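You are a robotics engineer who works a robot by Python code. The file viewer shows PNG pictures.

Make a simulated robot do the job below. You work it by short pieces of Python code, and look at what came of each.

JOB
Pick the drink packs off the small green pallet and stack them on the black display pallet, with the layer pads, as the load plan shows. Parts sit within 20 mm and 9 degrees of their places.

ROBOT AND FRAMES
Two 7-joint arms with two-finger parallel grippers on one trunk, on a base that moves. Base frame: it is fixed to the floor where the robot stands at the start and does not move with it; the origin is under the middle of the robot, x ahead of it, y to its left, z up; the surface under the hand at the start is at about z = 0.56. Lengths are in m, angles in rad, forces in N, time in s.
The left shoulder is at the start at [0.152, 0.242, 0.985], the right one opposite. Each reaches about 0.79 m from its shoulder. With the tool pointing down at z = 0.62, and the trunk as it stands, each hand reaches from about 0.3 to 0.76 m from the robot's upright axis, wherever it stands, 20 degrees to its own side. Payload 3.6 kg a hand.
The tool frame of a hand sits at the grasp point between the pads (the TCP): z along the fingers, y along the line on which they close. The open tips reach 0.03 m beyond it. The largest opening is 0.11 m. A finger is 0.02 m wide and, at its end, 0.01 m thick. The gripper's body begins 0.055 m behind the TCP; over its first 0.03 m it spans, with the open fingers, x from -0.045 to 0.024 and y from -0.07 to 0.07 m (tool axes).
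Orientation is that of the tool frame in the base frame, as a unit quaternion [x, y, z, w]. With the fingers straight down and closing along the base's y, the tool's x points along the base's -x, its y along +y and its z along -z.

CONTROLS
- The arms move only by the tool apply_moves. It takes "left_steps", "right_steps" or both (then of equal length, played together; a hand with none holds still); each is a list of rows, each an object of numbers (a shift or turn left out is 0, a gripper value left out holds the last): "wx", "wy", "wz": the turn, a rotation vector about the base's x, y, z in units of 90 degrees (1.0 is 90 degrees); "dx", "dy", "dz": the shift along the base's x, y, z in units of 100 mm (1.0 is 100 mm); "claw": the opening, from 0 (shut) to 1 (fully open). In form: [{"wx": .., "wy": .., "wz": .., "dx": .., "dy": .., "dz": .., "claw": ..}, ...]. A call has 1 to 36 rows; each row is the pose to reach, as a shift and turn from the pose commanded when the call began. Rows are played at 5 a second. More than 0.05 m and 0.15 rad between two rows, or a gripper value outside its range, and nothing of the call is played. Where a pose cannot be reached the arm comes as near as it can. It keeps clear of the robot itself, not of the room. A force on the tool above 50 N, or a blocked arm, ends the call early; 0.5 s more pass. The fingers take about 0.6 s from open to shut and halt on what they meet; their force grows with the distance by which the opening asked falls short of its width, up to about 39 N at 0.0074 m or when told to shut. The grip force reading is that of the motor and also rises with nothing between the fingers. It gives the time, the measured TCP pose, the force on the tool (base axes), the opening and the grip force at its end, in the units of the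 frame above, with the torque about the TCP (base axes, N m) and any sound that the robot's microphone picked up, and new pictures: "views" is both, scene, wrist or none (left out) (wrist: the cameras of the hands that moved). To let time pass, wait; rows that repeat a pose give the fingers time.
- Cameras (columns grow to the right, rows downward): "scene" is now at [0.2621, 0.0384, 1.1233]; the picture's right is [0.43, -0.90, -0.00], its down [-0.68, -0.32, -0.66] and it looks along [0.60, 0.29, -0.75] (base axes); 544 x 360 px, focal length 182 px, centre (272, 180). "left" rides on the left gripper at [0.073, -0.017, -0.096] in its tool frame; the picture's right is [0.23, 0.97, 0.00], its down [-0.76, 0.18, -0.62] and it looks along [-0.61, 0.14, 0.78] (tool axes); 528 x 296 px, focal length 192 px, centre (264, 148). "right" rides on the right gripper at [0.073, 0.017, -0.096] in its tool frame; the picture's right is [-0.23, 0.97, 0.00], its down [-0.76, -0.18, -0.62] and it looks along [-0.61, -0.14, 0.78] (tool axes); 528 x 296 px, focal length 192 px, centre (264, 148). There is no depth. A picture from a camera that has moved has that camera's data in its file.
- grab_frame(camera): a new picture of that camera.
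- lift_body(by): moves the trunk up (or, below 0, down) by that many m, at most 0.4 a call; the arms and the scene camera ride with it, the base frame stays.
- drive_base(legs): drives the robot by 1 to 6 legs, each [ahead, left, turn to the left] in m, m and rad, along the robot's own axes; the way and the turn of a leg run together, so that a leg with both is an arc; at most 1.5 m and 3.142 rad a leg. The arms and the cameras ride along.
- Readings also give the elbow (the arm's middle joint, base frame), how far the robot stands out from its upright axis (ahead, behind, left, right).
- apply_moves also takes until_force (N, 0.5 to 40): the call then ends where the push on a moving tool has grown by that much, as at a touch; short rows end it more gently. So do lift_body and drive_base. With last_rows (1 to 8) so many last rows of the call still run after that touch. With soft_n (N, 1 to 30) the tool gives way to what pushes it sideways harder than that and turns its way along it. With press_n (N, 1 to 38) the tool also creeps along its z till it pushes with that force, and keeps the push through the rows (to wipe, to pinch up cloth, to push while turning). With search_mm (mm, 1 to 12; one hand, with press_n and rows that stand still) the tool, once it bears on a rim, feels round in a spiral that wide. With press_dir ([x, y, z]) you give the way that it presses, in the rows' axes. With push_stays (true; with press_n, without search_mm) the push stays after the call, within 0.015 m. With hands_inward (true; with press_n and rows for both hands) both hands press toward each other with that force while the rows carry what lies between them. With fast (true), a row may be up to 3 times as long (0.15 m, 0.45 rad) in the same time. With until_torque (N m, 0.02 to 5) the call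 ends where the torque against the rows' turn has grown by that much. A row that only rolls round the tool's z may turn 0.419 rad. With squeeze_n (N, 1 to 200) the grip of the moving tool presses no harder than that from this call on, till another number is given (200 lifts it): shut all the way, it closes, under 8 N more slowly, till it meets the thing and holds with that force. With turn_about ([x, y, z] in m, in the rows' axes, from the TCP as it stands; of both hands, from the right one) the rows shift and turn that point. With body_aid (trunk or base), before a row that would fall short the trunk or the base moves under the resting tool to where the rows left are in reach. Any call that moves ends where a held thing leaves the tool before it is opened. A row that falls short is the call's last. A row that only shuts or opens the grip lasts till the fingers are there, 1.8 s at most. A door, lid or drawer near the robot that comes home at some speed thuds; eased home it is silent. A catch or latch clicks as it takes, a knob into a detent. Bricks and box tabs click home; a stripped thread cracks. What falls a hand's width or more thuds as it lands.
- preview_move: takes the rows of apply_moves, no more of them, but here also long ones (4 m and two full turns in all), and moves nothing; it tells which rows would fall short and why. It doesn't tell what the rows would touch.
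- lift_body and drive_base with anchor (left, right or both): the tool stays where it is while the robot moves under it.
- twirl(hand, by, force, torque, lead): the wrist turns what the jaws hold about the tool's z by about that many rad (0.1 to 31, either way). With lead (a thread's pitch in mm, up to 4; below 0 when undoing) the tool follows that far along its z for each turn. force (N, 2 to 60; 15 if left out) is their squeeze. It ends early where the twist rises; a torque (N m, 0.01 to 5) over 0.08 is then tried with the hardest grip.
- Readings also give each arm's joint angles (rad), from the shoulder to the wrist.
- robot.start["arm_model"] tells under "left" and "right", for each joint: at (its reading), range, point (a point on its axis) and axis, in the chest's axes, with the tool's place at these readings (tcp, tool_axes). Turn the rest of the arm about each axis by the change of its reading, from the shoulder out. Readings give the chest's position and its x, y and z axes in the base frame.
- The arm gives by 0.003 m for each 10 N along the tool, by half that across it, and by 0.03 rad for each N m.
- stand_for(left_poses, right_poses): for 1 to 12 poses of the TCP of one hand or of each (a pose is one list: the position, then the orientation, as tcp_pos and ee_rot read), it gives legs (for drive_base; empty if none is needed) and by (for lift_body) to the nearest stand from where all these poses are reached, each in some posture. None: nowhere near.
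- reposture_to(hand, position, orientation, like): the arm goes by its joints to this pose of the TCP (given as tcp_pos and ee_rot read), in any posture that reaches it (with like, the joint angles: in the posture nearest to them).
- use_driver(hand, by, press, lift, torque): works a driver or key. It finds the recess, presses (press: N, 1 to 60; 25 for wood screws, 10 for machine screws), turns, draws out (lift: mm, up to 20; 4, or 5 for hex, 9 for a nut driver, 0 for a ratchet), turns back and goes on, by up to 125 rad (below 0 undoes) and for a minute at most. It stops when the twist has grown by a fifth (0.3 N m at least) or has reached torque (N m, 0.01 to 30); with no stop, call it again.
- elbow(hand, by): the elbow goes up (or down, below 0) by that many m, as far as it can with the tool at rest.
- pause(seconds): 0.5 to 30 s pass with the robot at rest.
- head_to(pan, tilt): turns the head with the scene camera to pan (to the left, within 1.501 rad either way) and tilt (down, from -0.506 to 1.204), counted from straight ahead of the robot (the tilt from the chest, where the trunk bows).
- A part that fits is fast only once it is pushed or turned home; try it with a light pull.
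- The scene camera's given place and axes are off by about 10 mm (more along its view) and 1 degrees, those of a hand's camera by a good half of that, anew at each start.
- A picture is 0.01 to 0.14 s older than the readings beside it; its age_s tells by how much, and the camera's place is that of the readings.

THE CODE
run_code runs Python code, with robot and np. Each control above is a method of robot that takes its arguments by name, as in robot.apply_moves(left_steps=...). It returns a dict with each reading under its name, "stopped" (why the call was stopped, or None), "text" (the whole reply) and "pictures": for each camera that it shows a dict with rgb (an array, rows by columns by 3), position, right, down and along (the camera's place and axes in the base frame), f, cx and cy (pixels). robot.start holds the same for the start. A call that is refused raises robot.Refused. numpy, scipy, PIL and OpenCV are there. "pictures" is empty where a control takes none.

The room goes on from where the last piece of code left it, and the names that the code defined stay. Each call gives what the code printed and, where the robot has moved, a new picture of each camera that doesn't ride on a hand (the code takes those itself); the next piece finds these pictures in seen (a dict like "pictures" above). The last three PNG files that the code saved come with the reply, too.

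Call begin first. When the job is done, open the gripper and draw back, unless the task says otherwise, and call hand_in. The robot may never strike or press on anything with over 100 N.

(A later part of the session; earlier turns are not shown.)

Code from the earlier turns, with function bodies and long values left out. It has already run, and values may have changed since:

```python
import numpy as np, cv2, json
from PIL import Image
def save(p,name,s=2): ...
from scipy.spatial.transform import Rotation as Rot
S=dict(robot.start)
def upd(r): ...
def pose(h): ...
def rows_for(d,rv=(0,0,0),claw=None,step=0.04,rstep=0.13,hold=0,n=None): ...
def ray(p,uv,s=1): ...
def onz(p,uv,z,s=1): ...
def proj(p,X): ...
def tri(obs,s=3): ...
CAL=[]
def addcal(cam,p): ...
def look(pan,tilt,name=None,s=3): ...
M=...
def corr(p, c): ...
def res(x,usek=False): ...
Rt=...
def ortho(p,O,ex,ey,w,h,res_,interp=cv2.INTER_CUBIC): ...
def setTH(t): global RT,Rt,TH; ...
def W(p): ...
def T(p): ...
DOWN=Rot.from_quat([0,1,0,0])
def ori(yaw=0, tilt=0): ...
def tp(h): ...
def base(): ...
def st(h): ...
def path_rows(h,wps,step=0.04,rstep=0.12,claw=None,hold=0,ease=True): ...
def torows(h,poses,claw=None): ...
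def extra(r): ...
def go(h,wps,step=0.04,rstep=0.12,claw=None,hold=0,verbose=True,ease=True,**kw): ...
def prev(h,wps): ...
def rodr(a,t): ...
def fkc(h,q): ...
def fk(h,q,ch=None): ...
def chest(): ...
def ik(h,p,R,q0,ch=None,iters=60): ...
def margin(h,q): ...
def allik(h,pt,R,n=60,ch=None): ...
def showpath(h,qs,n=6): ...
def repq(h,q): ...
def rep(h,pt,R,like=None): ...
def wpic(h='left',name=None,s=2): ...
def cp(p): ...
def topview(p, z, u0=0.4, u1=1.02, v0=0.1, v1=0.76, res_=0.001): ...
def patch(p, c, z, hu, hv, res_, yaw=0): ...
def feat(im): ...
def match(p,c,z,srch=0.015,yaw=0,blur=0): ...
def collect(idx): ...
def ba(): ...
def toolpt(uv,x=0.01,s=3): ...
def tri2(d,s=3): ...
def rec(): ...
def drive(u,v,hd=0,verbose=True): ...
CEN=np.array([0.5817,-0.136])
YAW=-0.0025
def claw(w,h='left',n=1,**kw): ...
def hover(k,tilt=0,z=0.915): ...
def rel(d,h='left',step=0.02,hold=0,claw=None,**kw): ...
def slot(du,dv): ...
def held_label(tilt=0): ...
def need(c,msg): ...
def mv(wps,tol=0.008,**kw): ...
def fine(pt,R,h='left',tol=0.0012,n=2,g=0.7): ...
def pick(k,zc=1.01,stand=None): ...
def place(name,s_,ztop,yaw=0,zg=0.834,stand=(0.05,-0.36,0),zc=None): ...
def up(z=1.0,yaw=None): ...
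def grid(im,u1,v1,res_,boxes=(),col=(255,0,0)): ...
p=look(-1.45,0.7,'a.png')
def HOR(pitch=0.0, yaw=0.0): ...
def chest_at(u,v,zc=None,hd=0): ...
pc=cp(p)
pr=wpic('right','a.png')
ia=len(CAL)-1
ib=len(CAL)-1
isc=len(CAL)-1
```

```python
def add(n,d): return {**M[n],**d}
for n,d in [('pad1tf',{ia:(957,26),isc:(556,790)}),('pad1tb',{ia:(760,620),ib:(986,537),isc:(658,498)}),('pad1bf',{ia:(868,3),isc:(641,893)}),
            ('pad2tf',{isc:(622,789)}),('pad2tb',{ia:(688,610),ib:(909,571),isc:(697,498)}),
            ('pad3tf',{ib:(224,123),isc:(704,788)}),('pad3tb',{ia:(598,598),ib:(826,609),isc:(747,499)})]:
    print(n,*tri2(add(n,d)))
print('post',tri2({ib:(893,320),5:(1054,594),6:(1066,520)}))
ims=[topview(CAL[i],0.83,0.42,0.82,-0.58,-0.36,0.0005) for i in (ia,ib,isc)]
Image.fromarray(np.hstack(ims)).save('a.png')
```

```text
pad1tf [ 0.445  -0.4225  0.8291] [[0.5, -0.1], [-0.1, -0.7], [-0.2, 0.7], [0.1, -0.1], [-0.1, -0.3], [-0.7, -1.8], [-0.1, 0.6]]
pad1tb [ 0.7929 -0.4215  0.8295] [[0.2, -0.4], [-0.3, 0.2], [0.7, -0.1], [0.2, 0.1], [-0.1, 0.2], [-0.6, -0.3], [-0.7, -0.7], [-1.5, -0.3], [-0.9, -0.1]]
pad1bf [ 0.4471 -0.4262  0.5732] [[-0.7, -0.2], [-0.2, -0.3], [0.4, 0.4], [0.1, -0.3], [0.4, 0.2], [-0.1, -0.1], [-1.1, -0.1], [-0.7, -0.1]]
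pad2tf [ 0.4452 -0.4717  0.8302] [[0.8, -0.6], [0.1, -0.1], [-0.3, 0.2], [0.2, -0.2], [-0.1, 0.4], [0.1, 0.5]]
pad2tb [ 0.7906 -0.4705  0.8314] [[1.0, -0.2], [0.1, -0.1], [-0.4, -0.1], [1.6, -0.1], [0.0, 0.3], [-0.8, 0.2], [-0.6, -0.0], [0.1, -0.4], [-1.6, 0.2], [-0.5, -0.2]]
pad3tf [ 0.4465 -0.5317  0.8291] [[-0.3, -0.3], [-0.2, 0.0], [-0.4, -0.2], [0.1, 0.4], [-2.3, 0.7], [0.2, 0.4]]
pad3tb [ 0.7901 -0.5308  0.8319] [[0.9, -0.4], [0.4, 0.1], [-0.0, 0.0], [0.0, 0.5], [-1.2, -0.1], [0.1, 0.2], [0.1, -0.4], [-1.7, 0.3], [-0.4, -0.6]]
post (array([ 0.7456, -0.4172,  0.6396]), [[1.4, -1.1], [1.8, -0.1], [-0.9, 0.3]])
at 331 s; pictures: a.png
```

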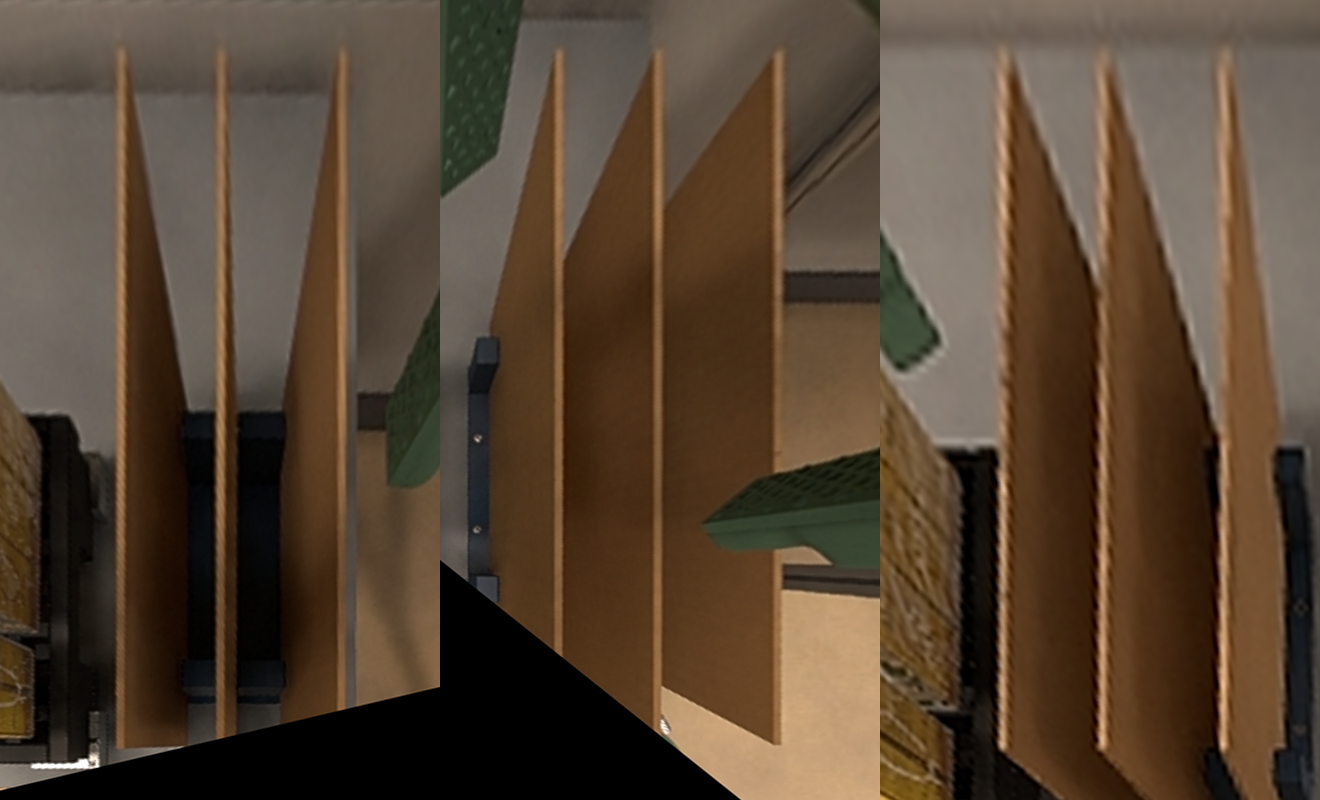

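```python
PADS=[-0.421,-0.4705,-0.5305]; PADU=0.620
def pad_hover(i):
    v=PADS[i]; R=ori(0)
    mv([((PADU,v,max(0.93,tp('left')[2])),R),((PADU,v,0.875),R)],claw=0.032/0.11,hold=1,step=0.025); fine([PADU,v,0.875],R)
    p=wpic('left','a.png',2); print(st('left'))
    return p
prev('left',[((PADU,PADS[0],0.95),ori()),((PADU,PADS[0],0.838),ori()),((PADU,PADS[0],1.13),ori())])
p=pad_hover(0)
```

```text
every row is in reach
left T=[ 0.6214 -0.4224  0.8748] z=[ 0.003  0.004 -1.   ] y=[-0.004  1.     0.004] F=[0.  0.3 0. ] M=[-0.04 -0.02 -0.01] w=0.032 g=0.0 el=[ 0.42 -0.22  1.08] q=[ 1.69  0.63 -1.52  1.54  2.09 -1.89  1.51]
at 336 s; pictures: scene, a.png
```

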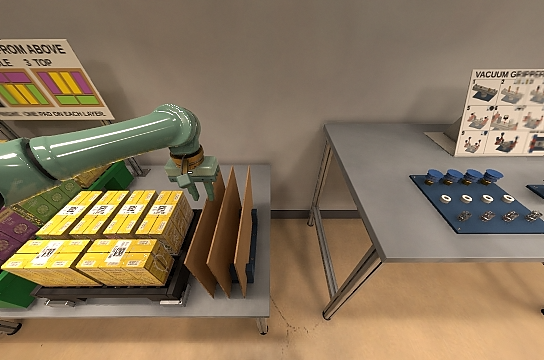

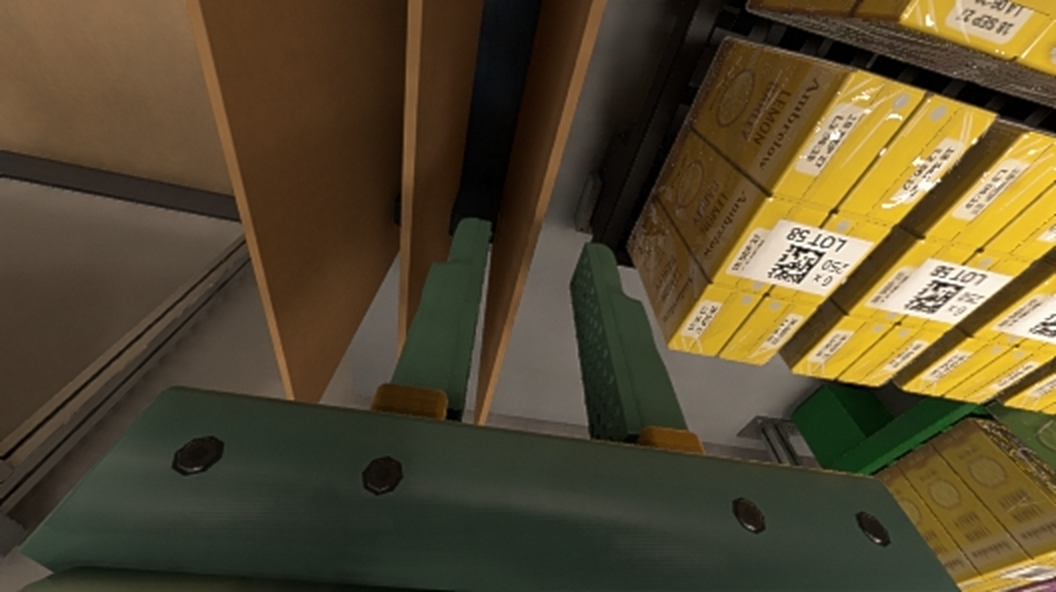

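```python
SLOTV=[-0.425,-0.475,-0.526]
def pad_grip(i):
    t=tp('left')
    r=rel((PADU-t[0],SLOTV[i]-t[1],0.838-t[2]),step=0.006,until_force=4); need(not r['stopped'],'touch')
    claw(0,n=2); print(st('left')); need(0.0005<S['left_gripper_width']<0.008,'pad width')
    g=tp('left').copy()
    r=rel((0,0,0.095),step=0.006,hold=2,until_force=10); print(st('left')); need(not r['stopped'],'pad stuck')
    return g
PG=pad_grip(0)
look(0.1,0.7,'a.png'); wpic('left','b.png')
```

```text
left T=[ 0.6191 -0.4251  0.8381] z=[-0.    -0.002 -1.   ] y=[ 0.     1.    -0.002] F=[ 0.7 -0.1  0.6] M=[-0.13 -0.04 -0.09] w=0.003 g=38.9 el=[ 0.42 -0.22  1.05] q=[ 1.62  0.63 -1.52  1.52  1.99 -1.82  1.47]
left T=[ 0.62   -0.424   0.9325] z=[-0.002  0.    -1.   ] y=[-0.002  1.     0.   ] F=[-0.1 -0.3  0.2] M=[0.   0.   0.01] w=0.003 g=39.5 el=[ 0.42 -0.21  1.11] q=[ 1.83  0.64 -1.53  1.55  2.24 -1.99  1.57]
at 344 s; pictures: scene, a.png, b.png
```

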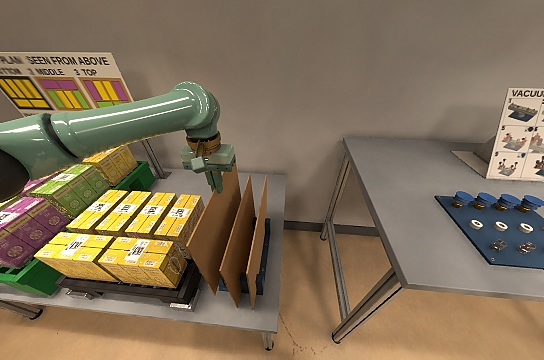

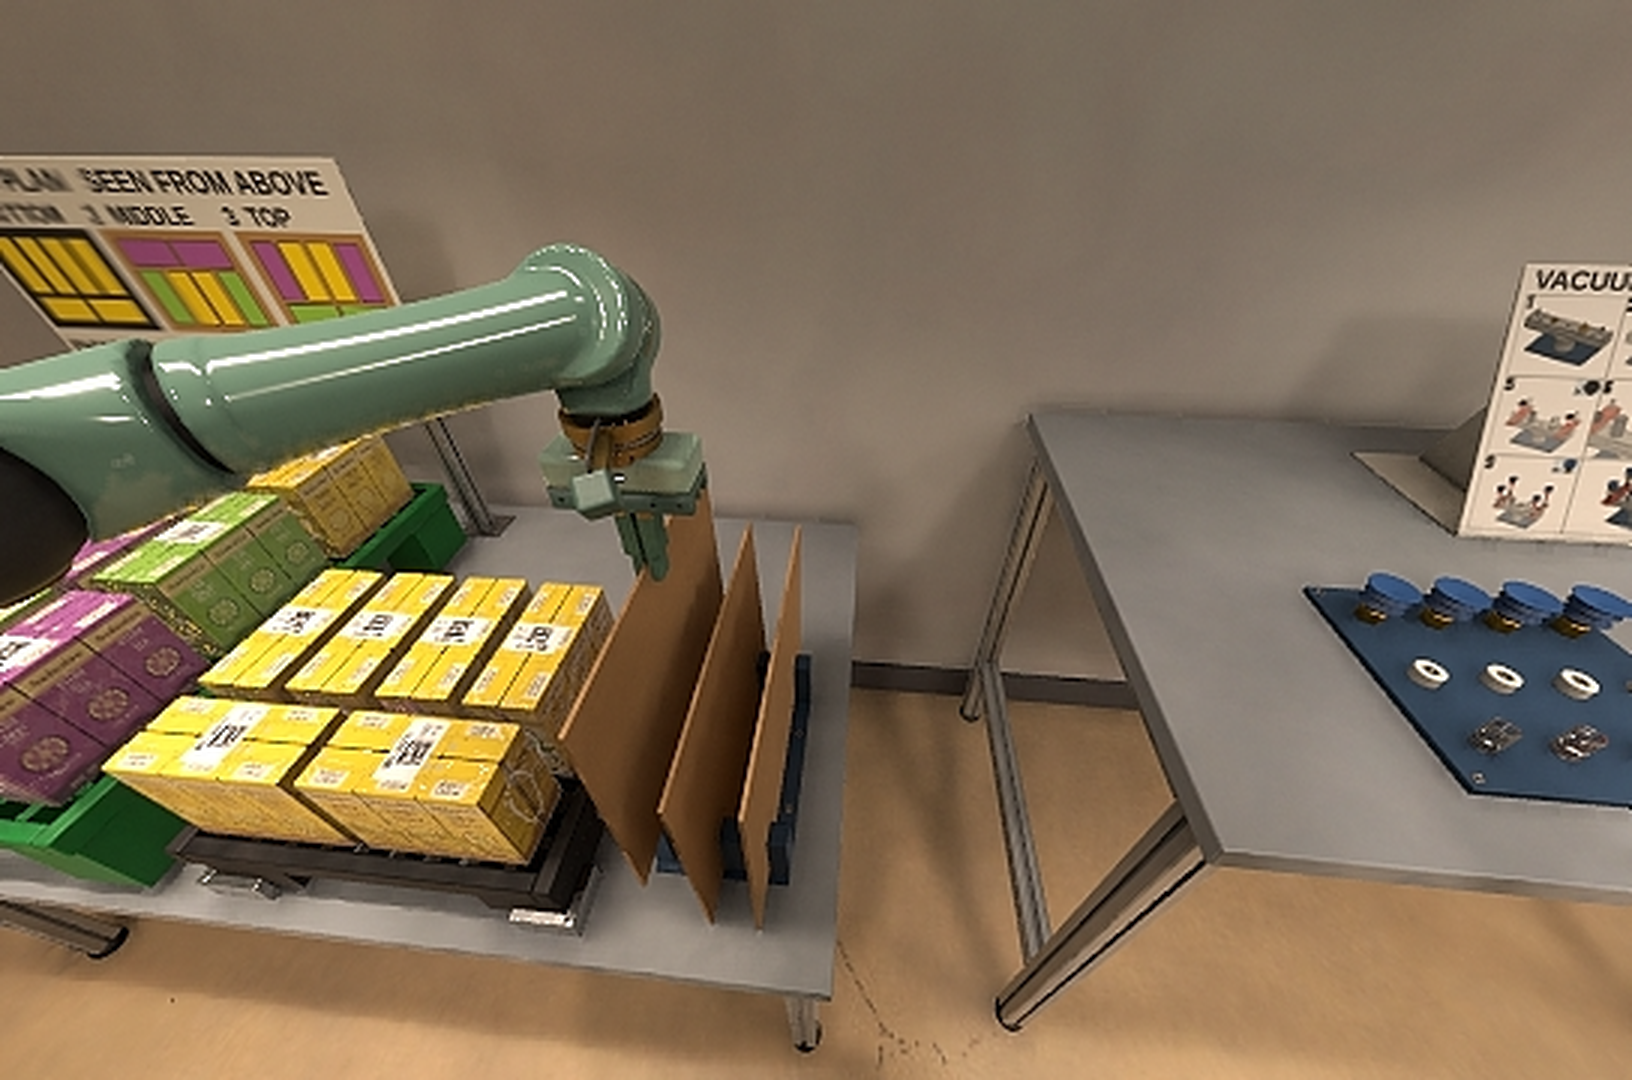

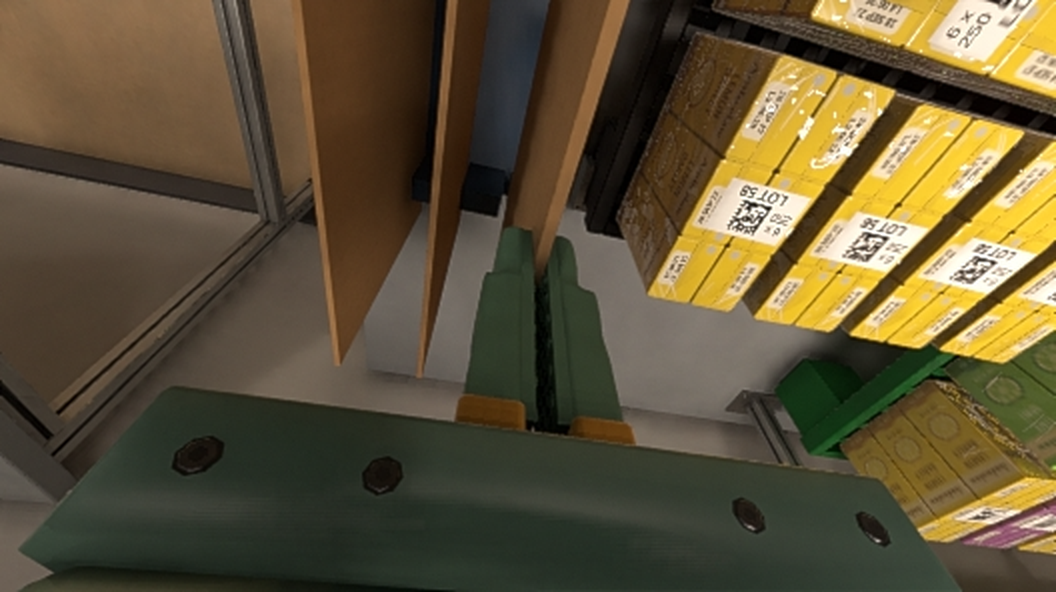

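```python
t=tp('left'); mv(((t[0],t[1],1.13),None),step=0.025); print(st('left'))
drive(-0.30,-0.45); print(st('left'))
t=tp('left')
wp=[((t[0]-0.02,t[1],1.12),ori(-np.pi/2)),((t[0]+0.04,t[1],1.08),HOR(-np.pi/4)),((t[0]+0.10,t[1],1.02),HOR())]
prev('left',wp)
look(0.2,0.6,'a.png')
```

```text
left T=[ 0.6192 -0.4254  1.1298] z=[-0.002  0.    -1.   ] y=[-0.002  1.     0.   ] F=[ 0.3 -0.6 -0.5] M=[-0.01  0.04  0.  ] w=0.003 g=39.2 el=[ 0.41 -0.25  1.23] q=[ 2.27  0.51 -1.6   1.26  2.81 -2.39  1.7 ]
drive [-0.3071 -0.4501 -0.007 ] None []
left T=[ 0.2671 -0.2599  1.1291] z=[-0.001  0.004 -1.   ] y=[0.002 1.    0.004] F=[ 0.2 -0.4 -1.1] M=[ 0.02  0.02 -0.01] w=0.003 g=39.0 el=[ 0.05 -0.08  1.22] q=[ 2.26  0.51 -1.6   1.26  2.81 -2.39  1.7 ]
every row is in reach
at 350 s; pictures: scene, a.png
```

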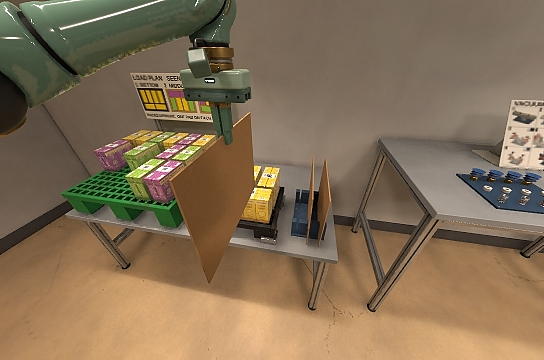

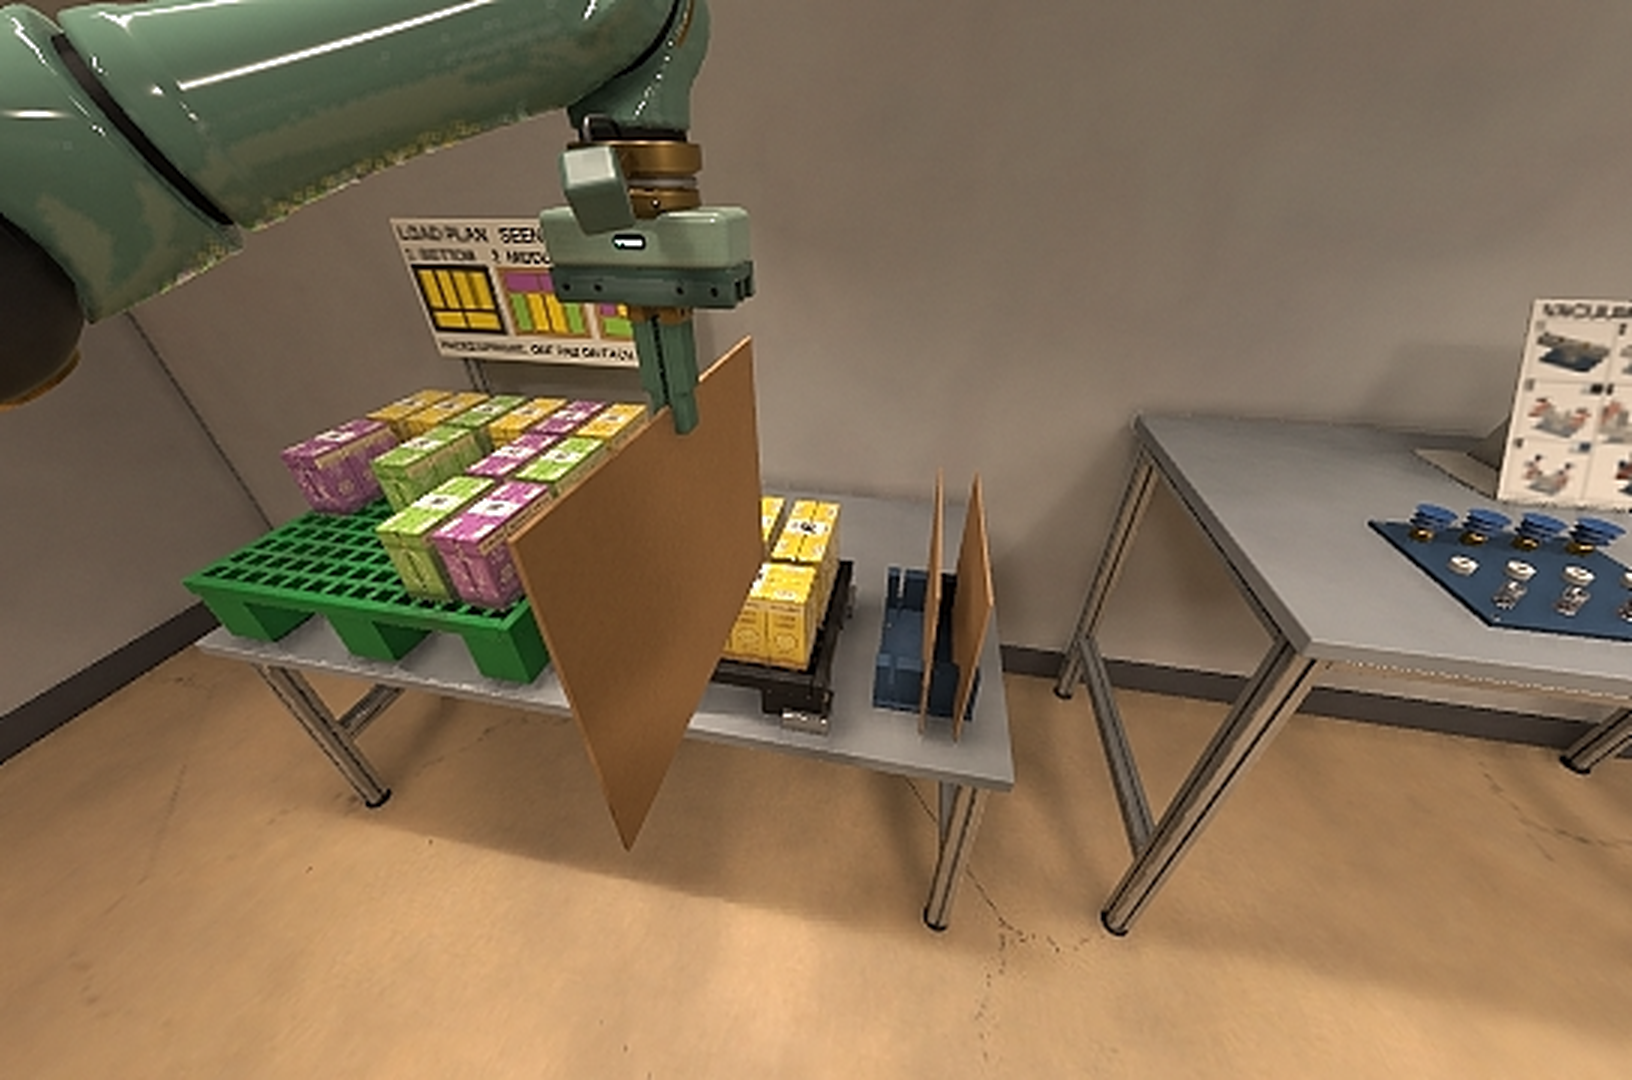

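```python
mv(wp[0],rstep=0.10); print(st('left'))
mv(wp[1:],rstep=0.08,hold=1); print(st('left'))
ps=look(0.25,0.6,'a.png'); wpic('left','b.png')
```

```text
left T=[ 0.2453 -0.2599  1.1198] z=[-0.003  0.001 -1.   ] y=[ 1.    -0.002 -0.003] F=[-0.  -0.3 -0.6] M=[ 0.01  0.01 -0.02] w=0.003 g=39.1 el=[ 0.06 -0.07  1.21] q=[ 2.2   0.56 -1.5   1.39  2.81 -2.45  0.27]
left T=[ 0.3678 -0.2595  1.021 ] z=[ 1.    -0.    -0.006] y=[0.006 0.001 1.   ] F=[-0.7  0.4 -1.1] M=[ 0.01  0.1  -0.03] w=0.003 g=39.0 el=[ 0.02 -0.01  1.  ] q=[ 1.35  0.76 -1.25  1.93  0.12 -1.31  0.25]
at 361 s; pictures: scene, a.png, b.png
```

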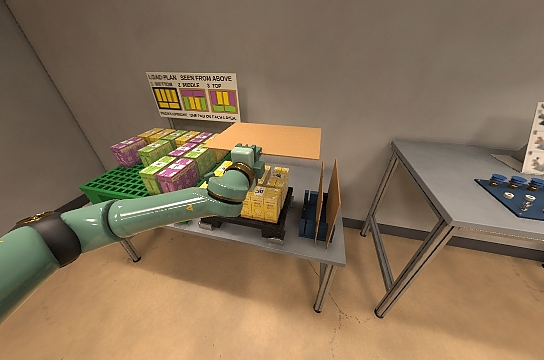

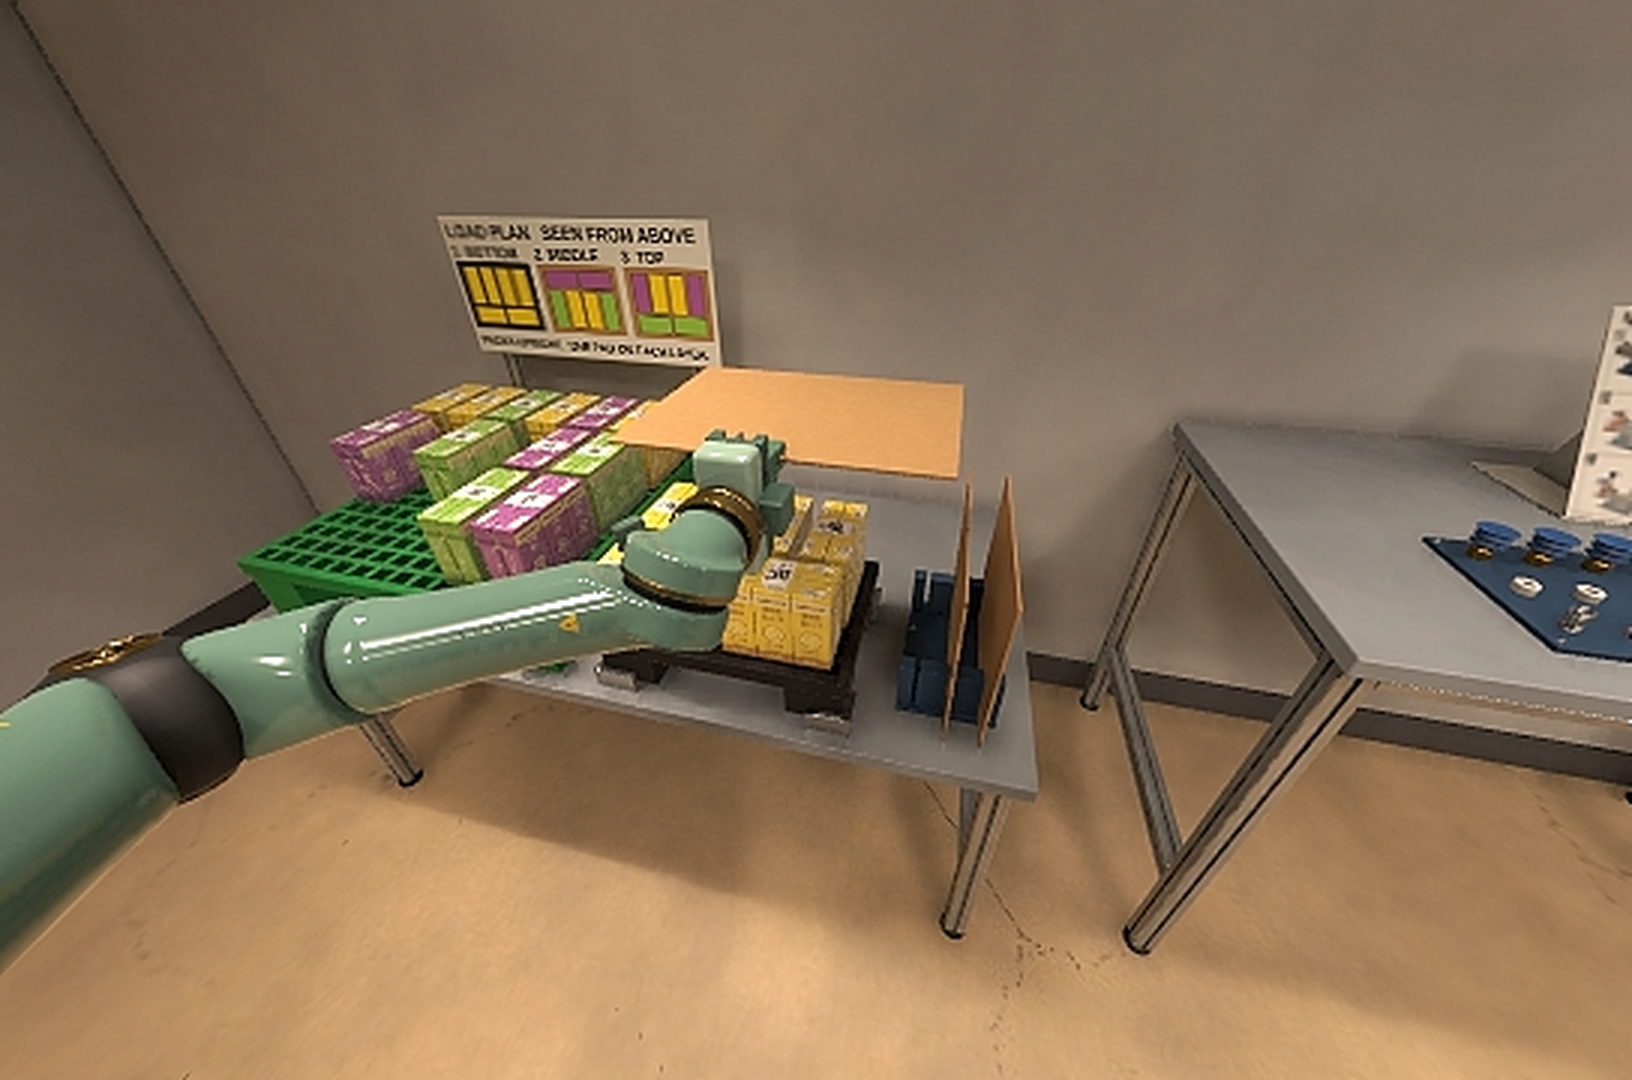

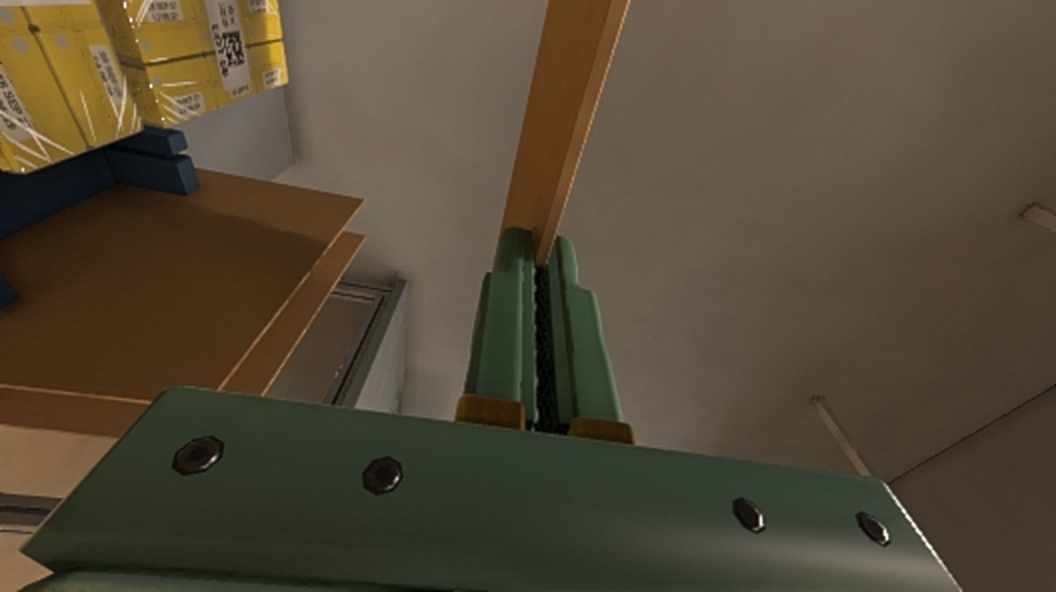

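```python
drive(-0.27,-0.33)
UP=0.416
mv([((0.40,CEN[1],0.95),HOR()),((UP,CEN[1],0.825),HOR())],step=0.025,hold=1); fine([UP,CEN[1],0.825],HOR()); print(st('left'))
ps=look(0.25,0.7,'a.png'); wpic('left','b.png')
t=tp('left')
im=topview(ps,t[2]+0.002,0.38,0.76,-0.36,0.08,0.0005)
Image.fromarray(grid(im,0.76,0.08,0.0005,[(t[0]+0.008+0.129,t[1],0.129,0.174)])).save('c.png')
```

```text
drive [-0.2739 -0.3299 -0.005 ] None []
left T=[ 0.416  -0.1371  0.825 ] z=[1.    0.001 0.003] y=[-0.003 -0.     1.   ] F=[ 0.7 -0.1 -0.1] M=[-0.04  0.11  0.01] w=0.003 g=39.1 el=[0.04 0.07 0.92] q=[ 1.08  0.61 -1.4   1.5  -0.48 -1.13  0.66]
at 366 s; pictures: scene, a.png, b.png, c.png
```

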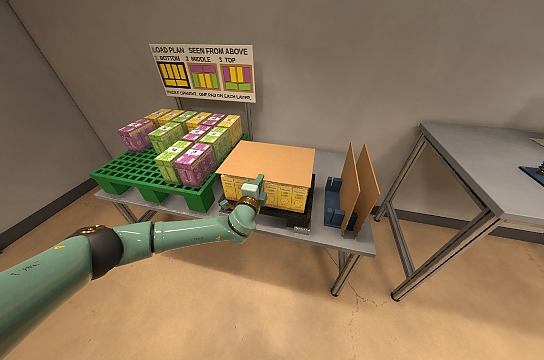

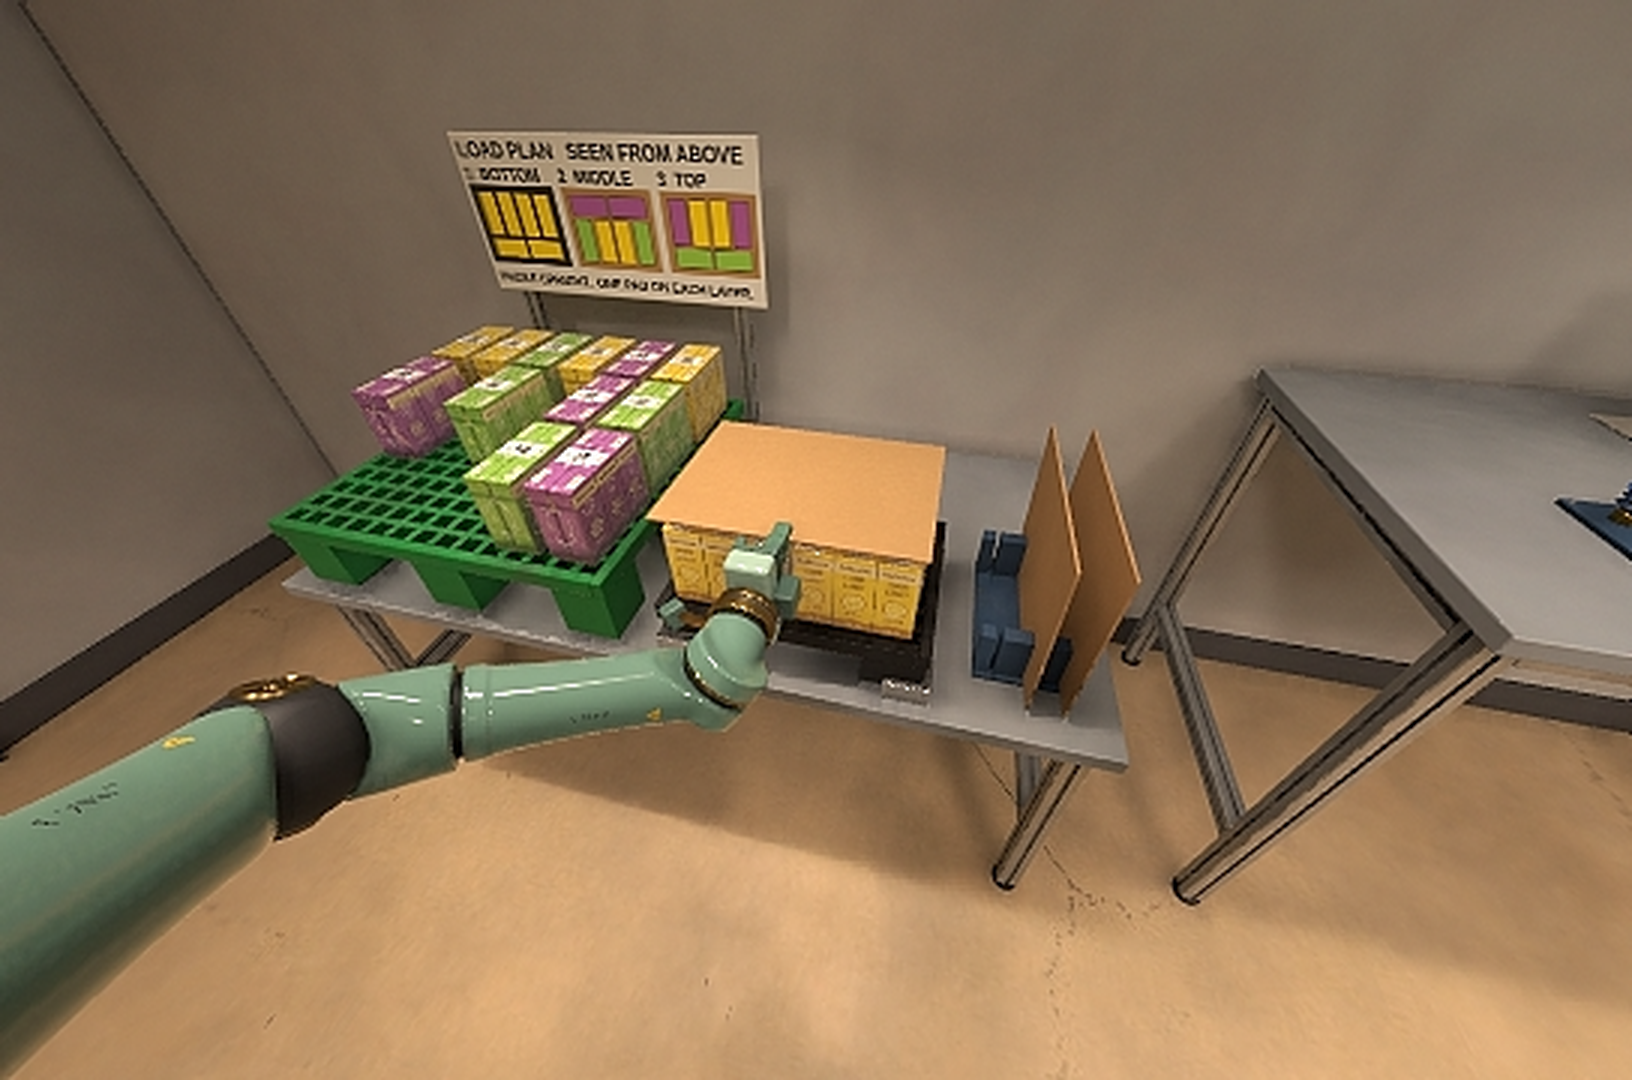

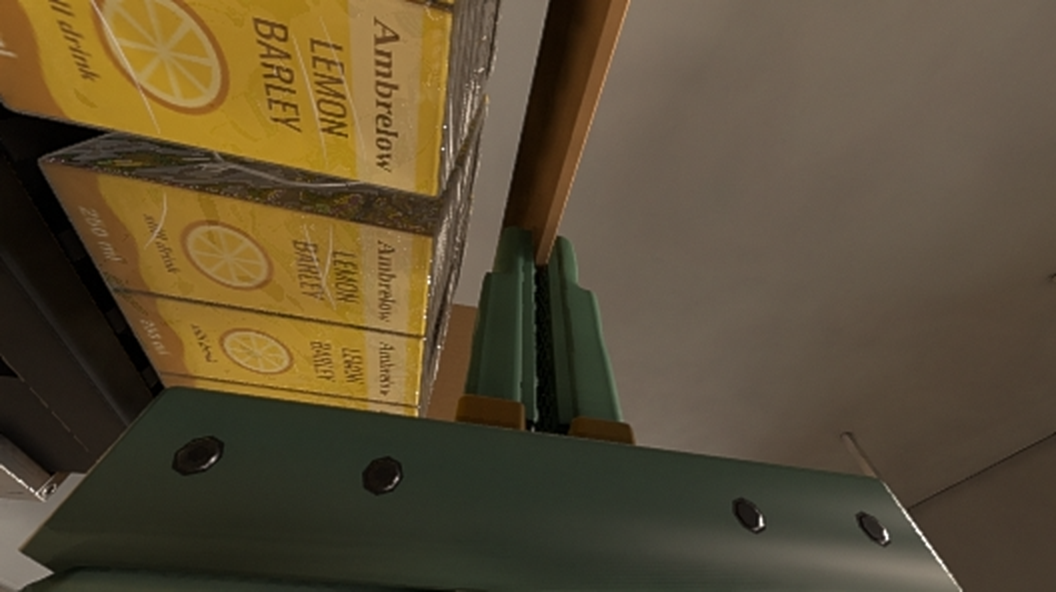

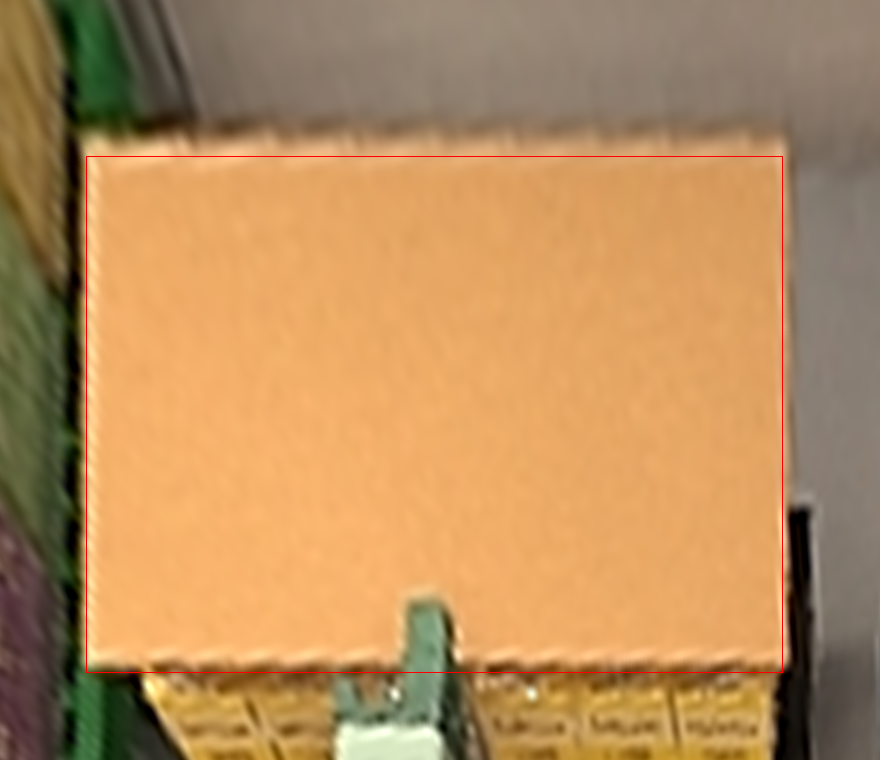

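```python
r=rel((0,0,0.792-tp('left')[2]),step=0.003,until_force=3); print(st('left'))
wpic('left','a.png')
```

```text
left T=[ 0.4169 -0.138   0.7928] z=[1.    0.003 0.001] y=[-0.001 -0.001  1.   ] F=[ 0.3 -0.3 -0.1] M=[-0.01  0.08  0.01] w=0.003 g=39.0 el=[0.04 0.05 0.9 ] q=[ 1.04  0.56 -1.41  1.38 -0.58 -1.1   0.74]
at 369 s; pictures: scene, a.png
```

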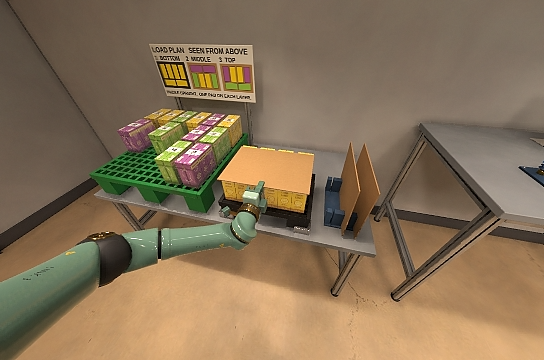

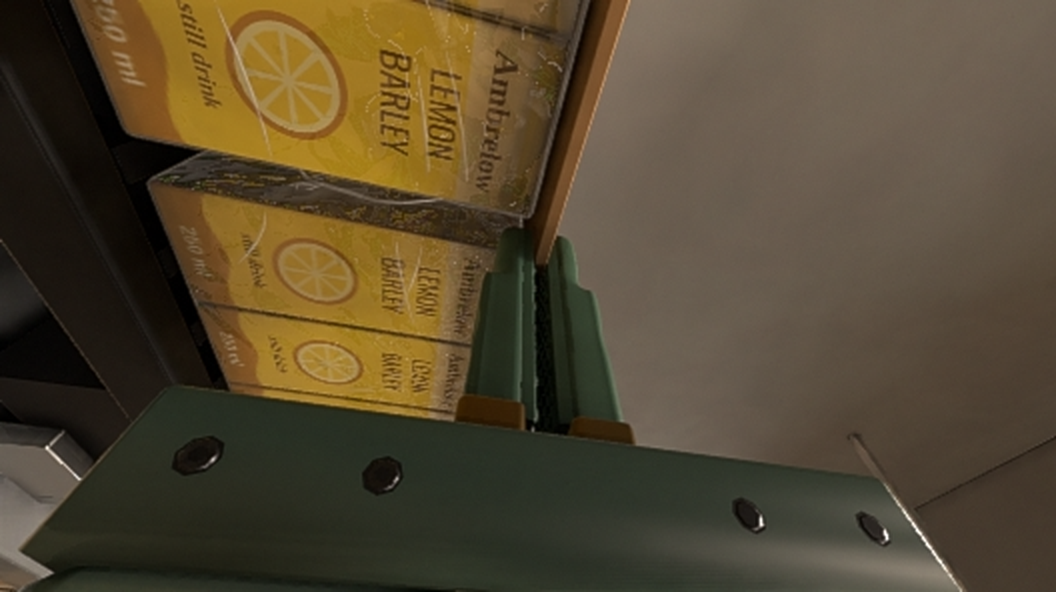

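```python
claw(0.022,n=2); print(st('left'))
rel((-0.05,0,0),step=0.01); print(st('left'))
wp=[((0.34,CEN[1],0.86),HOR()),((0.30,CEN[1],0.88),HOR(-np.pi/4)),((0.26,CEN[1],0.90),ori(-np.pi/2)),((0.26,CEN[1],0.92),ori(0))]
mv(wp,claw=1.0); print(st('left'))
drive(-0.06,-0.33)
mv(((0.50,CEN[1],1.0),ori(0)),hold=1); p=wpic('left'); ps=look(0.3,0.75)
ims=[grid(topview(q_,0.795,0.38,0.76,-0.36,0.08,0.0005),0.76,0.08,0.0005,[(CEN[0],CEN[1],0.131,0.175)]) for q_ in (p,ps)]
Image.fromarray(np.hstack(ims)).save('a.png')
```

```text
left T=[ 0.4182 -0.1367  0.7937] z=[1.    0.003 0.001] y=[-0.001 -0.001  1.   ] F=[0.2 0.3 0.2] M=[ 0.02 -0.04 -0.01] w=0.022 g=0.1 el=[0.04 0.05 0.91] q=[ 1.04  0.56 -1.41  1.39 -0.58 -1.1   0.74]
left T=[ 0.3677 -0.1372  0.7939] z=[1.    0.003 0.001] y=[-0.001 -0.001  1.   ] F=[ 0.7 -0.2  0.2] M=[-0.    0.05  0.  ] w=0.022 g=0.0 el=[0.02 0.08 0.9 ] q=[ 0.96  0.65 -1.4   1.6  -0.55 -1.23  0.72]
left T=[ 0.2607 -0.1364  0.9188] z=[ 0.007  0.005 -1.   ] y=[-0.002  1.     0.005] F=[ 0.5  0.5 -0.3] M=[-0.02 -0.02 -0.01] w=0.11 g=0.0 el=[0.09 0.1  1.11] q=[ 1.85  0.73 -1.6   1.77  2.21 -1.91  1.66]
drive [-0.0578 -0.3285 -0.008 ] None []
at 384 s; pictures: scene, a.png
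```

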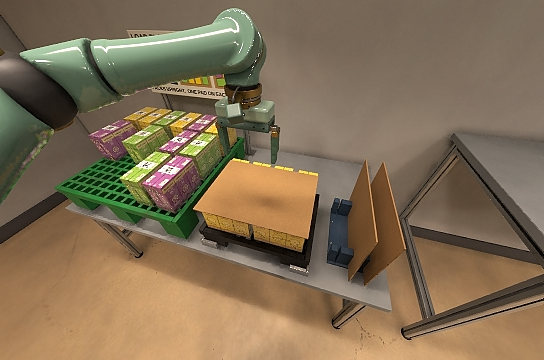

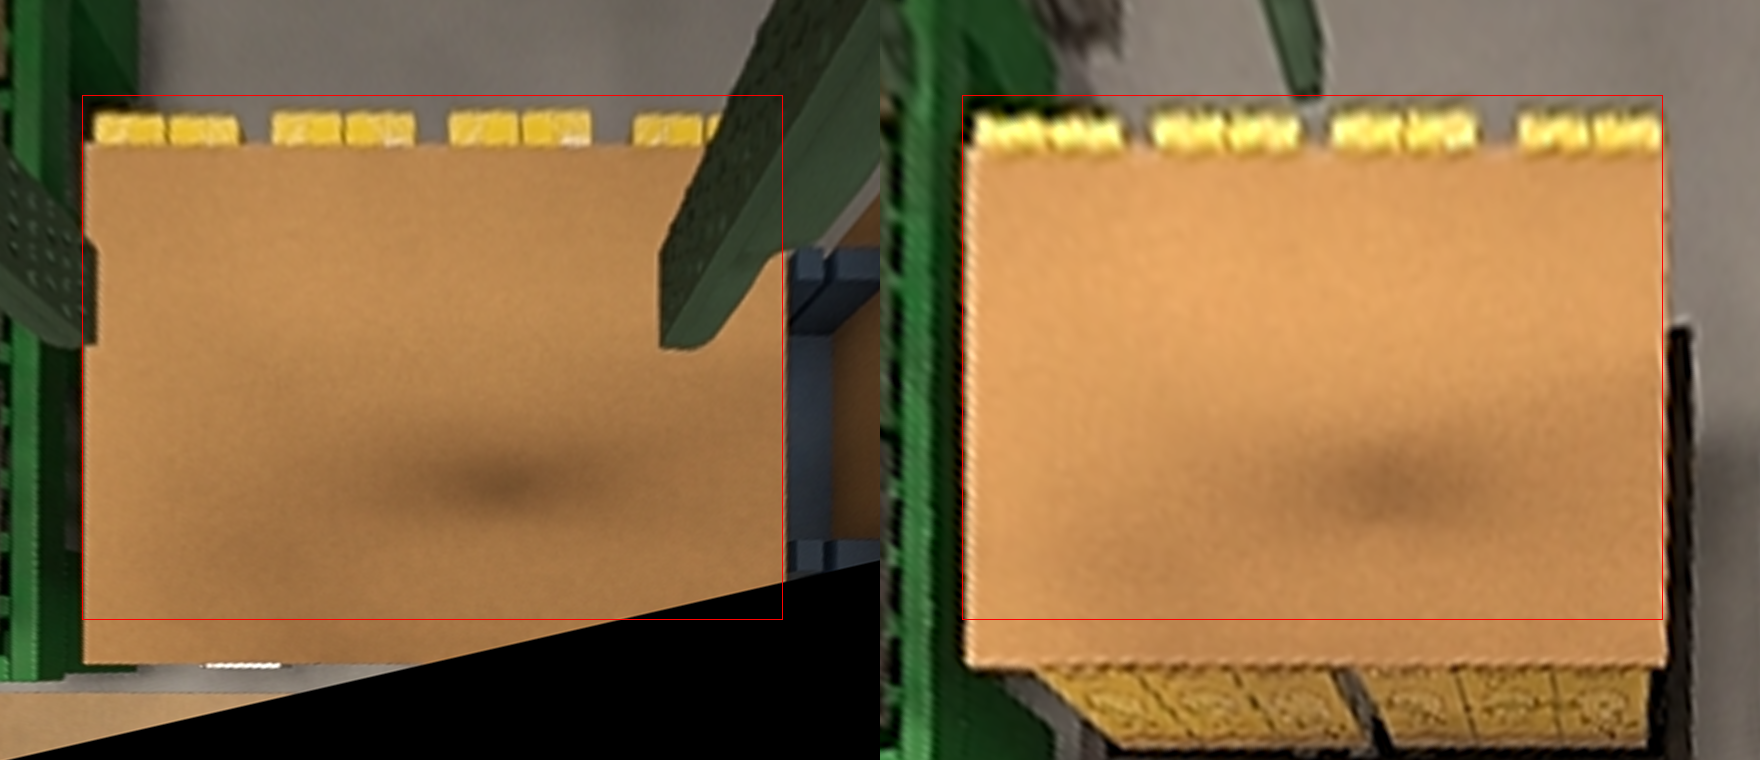

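```python
def pad_push(ztop,uend=0.4385,zback=None):
    R=ori(YAW); z=ztop+0.0245
    mv([((0.403,CEN[1],ztop+0.09),R),((0.403,CEN[1],z),R)],claw=1.0,step=0.025,hold=1); fine([0.403,CEN[1],z],R); print(st('left'))
    r=rel((uend-tp('left')[0],0,0),step=0.003,until_force=4); print(st('left'))
    rel((-0.015,0,0),step=0.008)
    t=tp('left'); mv(((t[0],t[1],ztop+0.10),None))
    mv(((0.50,CEN[1],ztop+0.2),ori(0)),hold=1); p=wpic('left'); ps=look(0.3,0.75)
    ims=[grid(topview(q_,ztop+0.004,0.38,0.76,-0.36,0.08,0.0005),0.76,0.08,0.0005,[(CEN[0],CEN[1],0.13,0.175)]) for q_ in (p,ps)]
    Image.fromarray(np.hstack(ims)).save('a.png')
pad_push(0.791)
```

```text
left T=[ 0.4037 -0.1364  0.8144] z=[-0.001  0.004 -1.   ] y=[0.    1.    0.004] F=[-0.   0.4  0.1] M=[0.   0.   0.01] w=0.11 g=0.0 el=[0.28 0.12 1.05] q=[ 1.62  0.82 -1.66  2.01  1.88 -1.72  1.74]
left T=[ 0.439  -0.136   0.8143] z=[-0.002  0.002 -1.   ] y=[-0.002  1.     0.002] F=[-0.1  0.3 -0.8] M=[ 0.   -0.04  0.02] w=0.11 g=0.1 el=[0.29 0.11 1.05] q=[ 1.62  0.76 -1.64  1.86  1.91 -1.72  1.65]
at 395 s; pictures: scene, a.png
```

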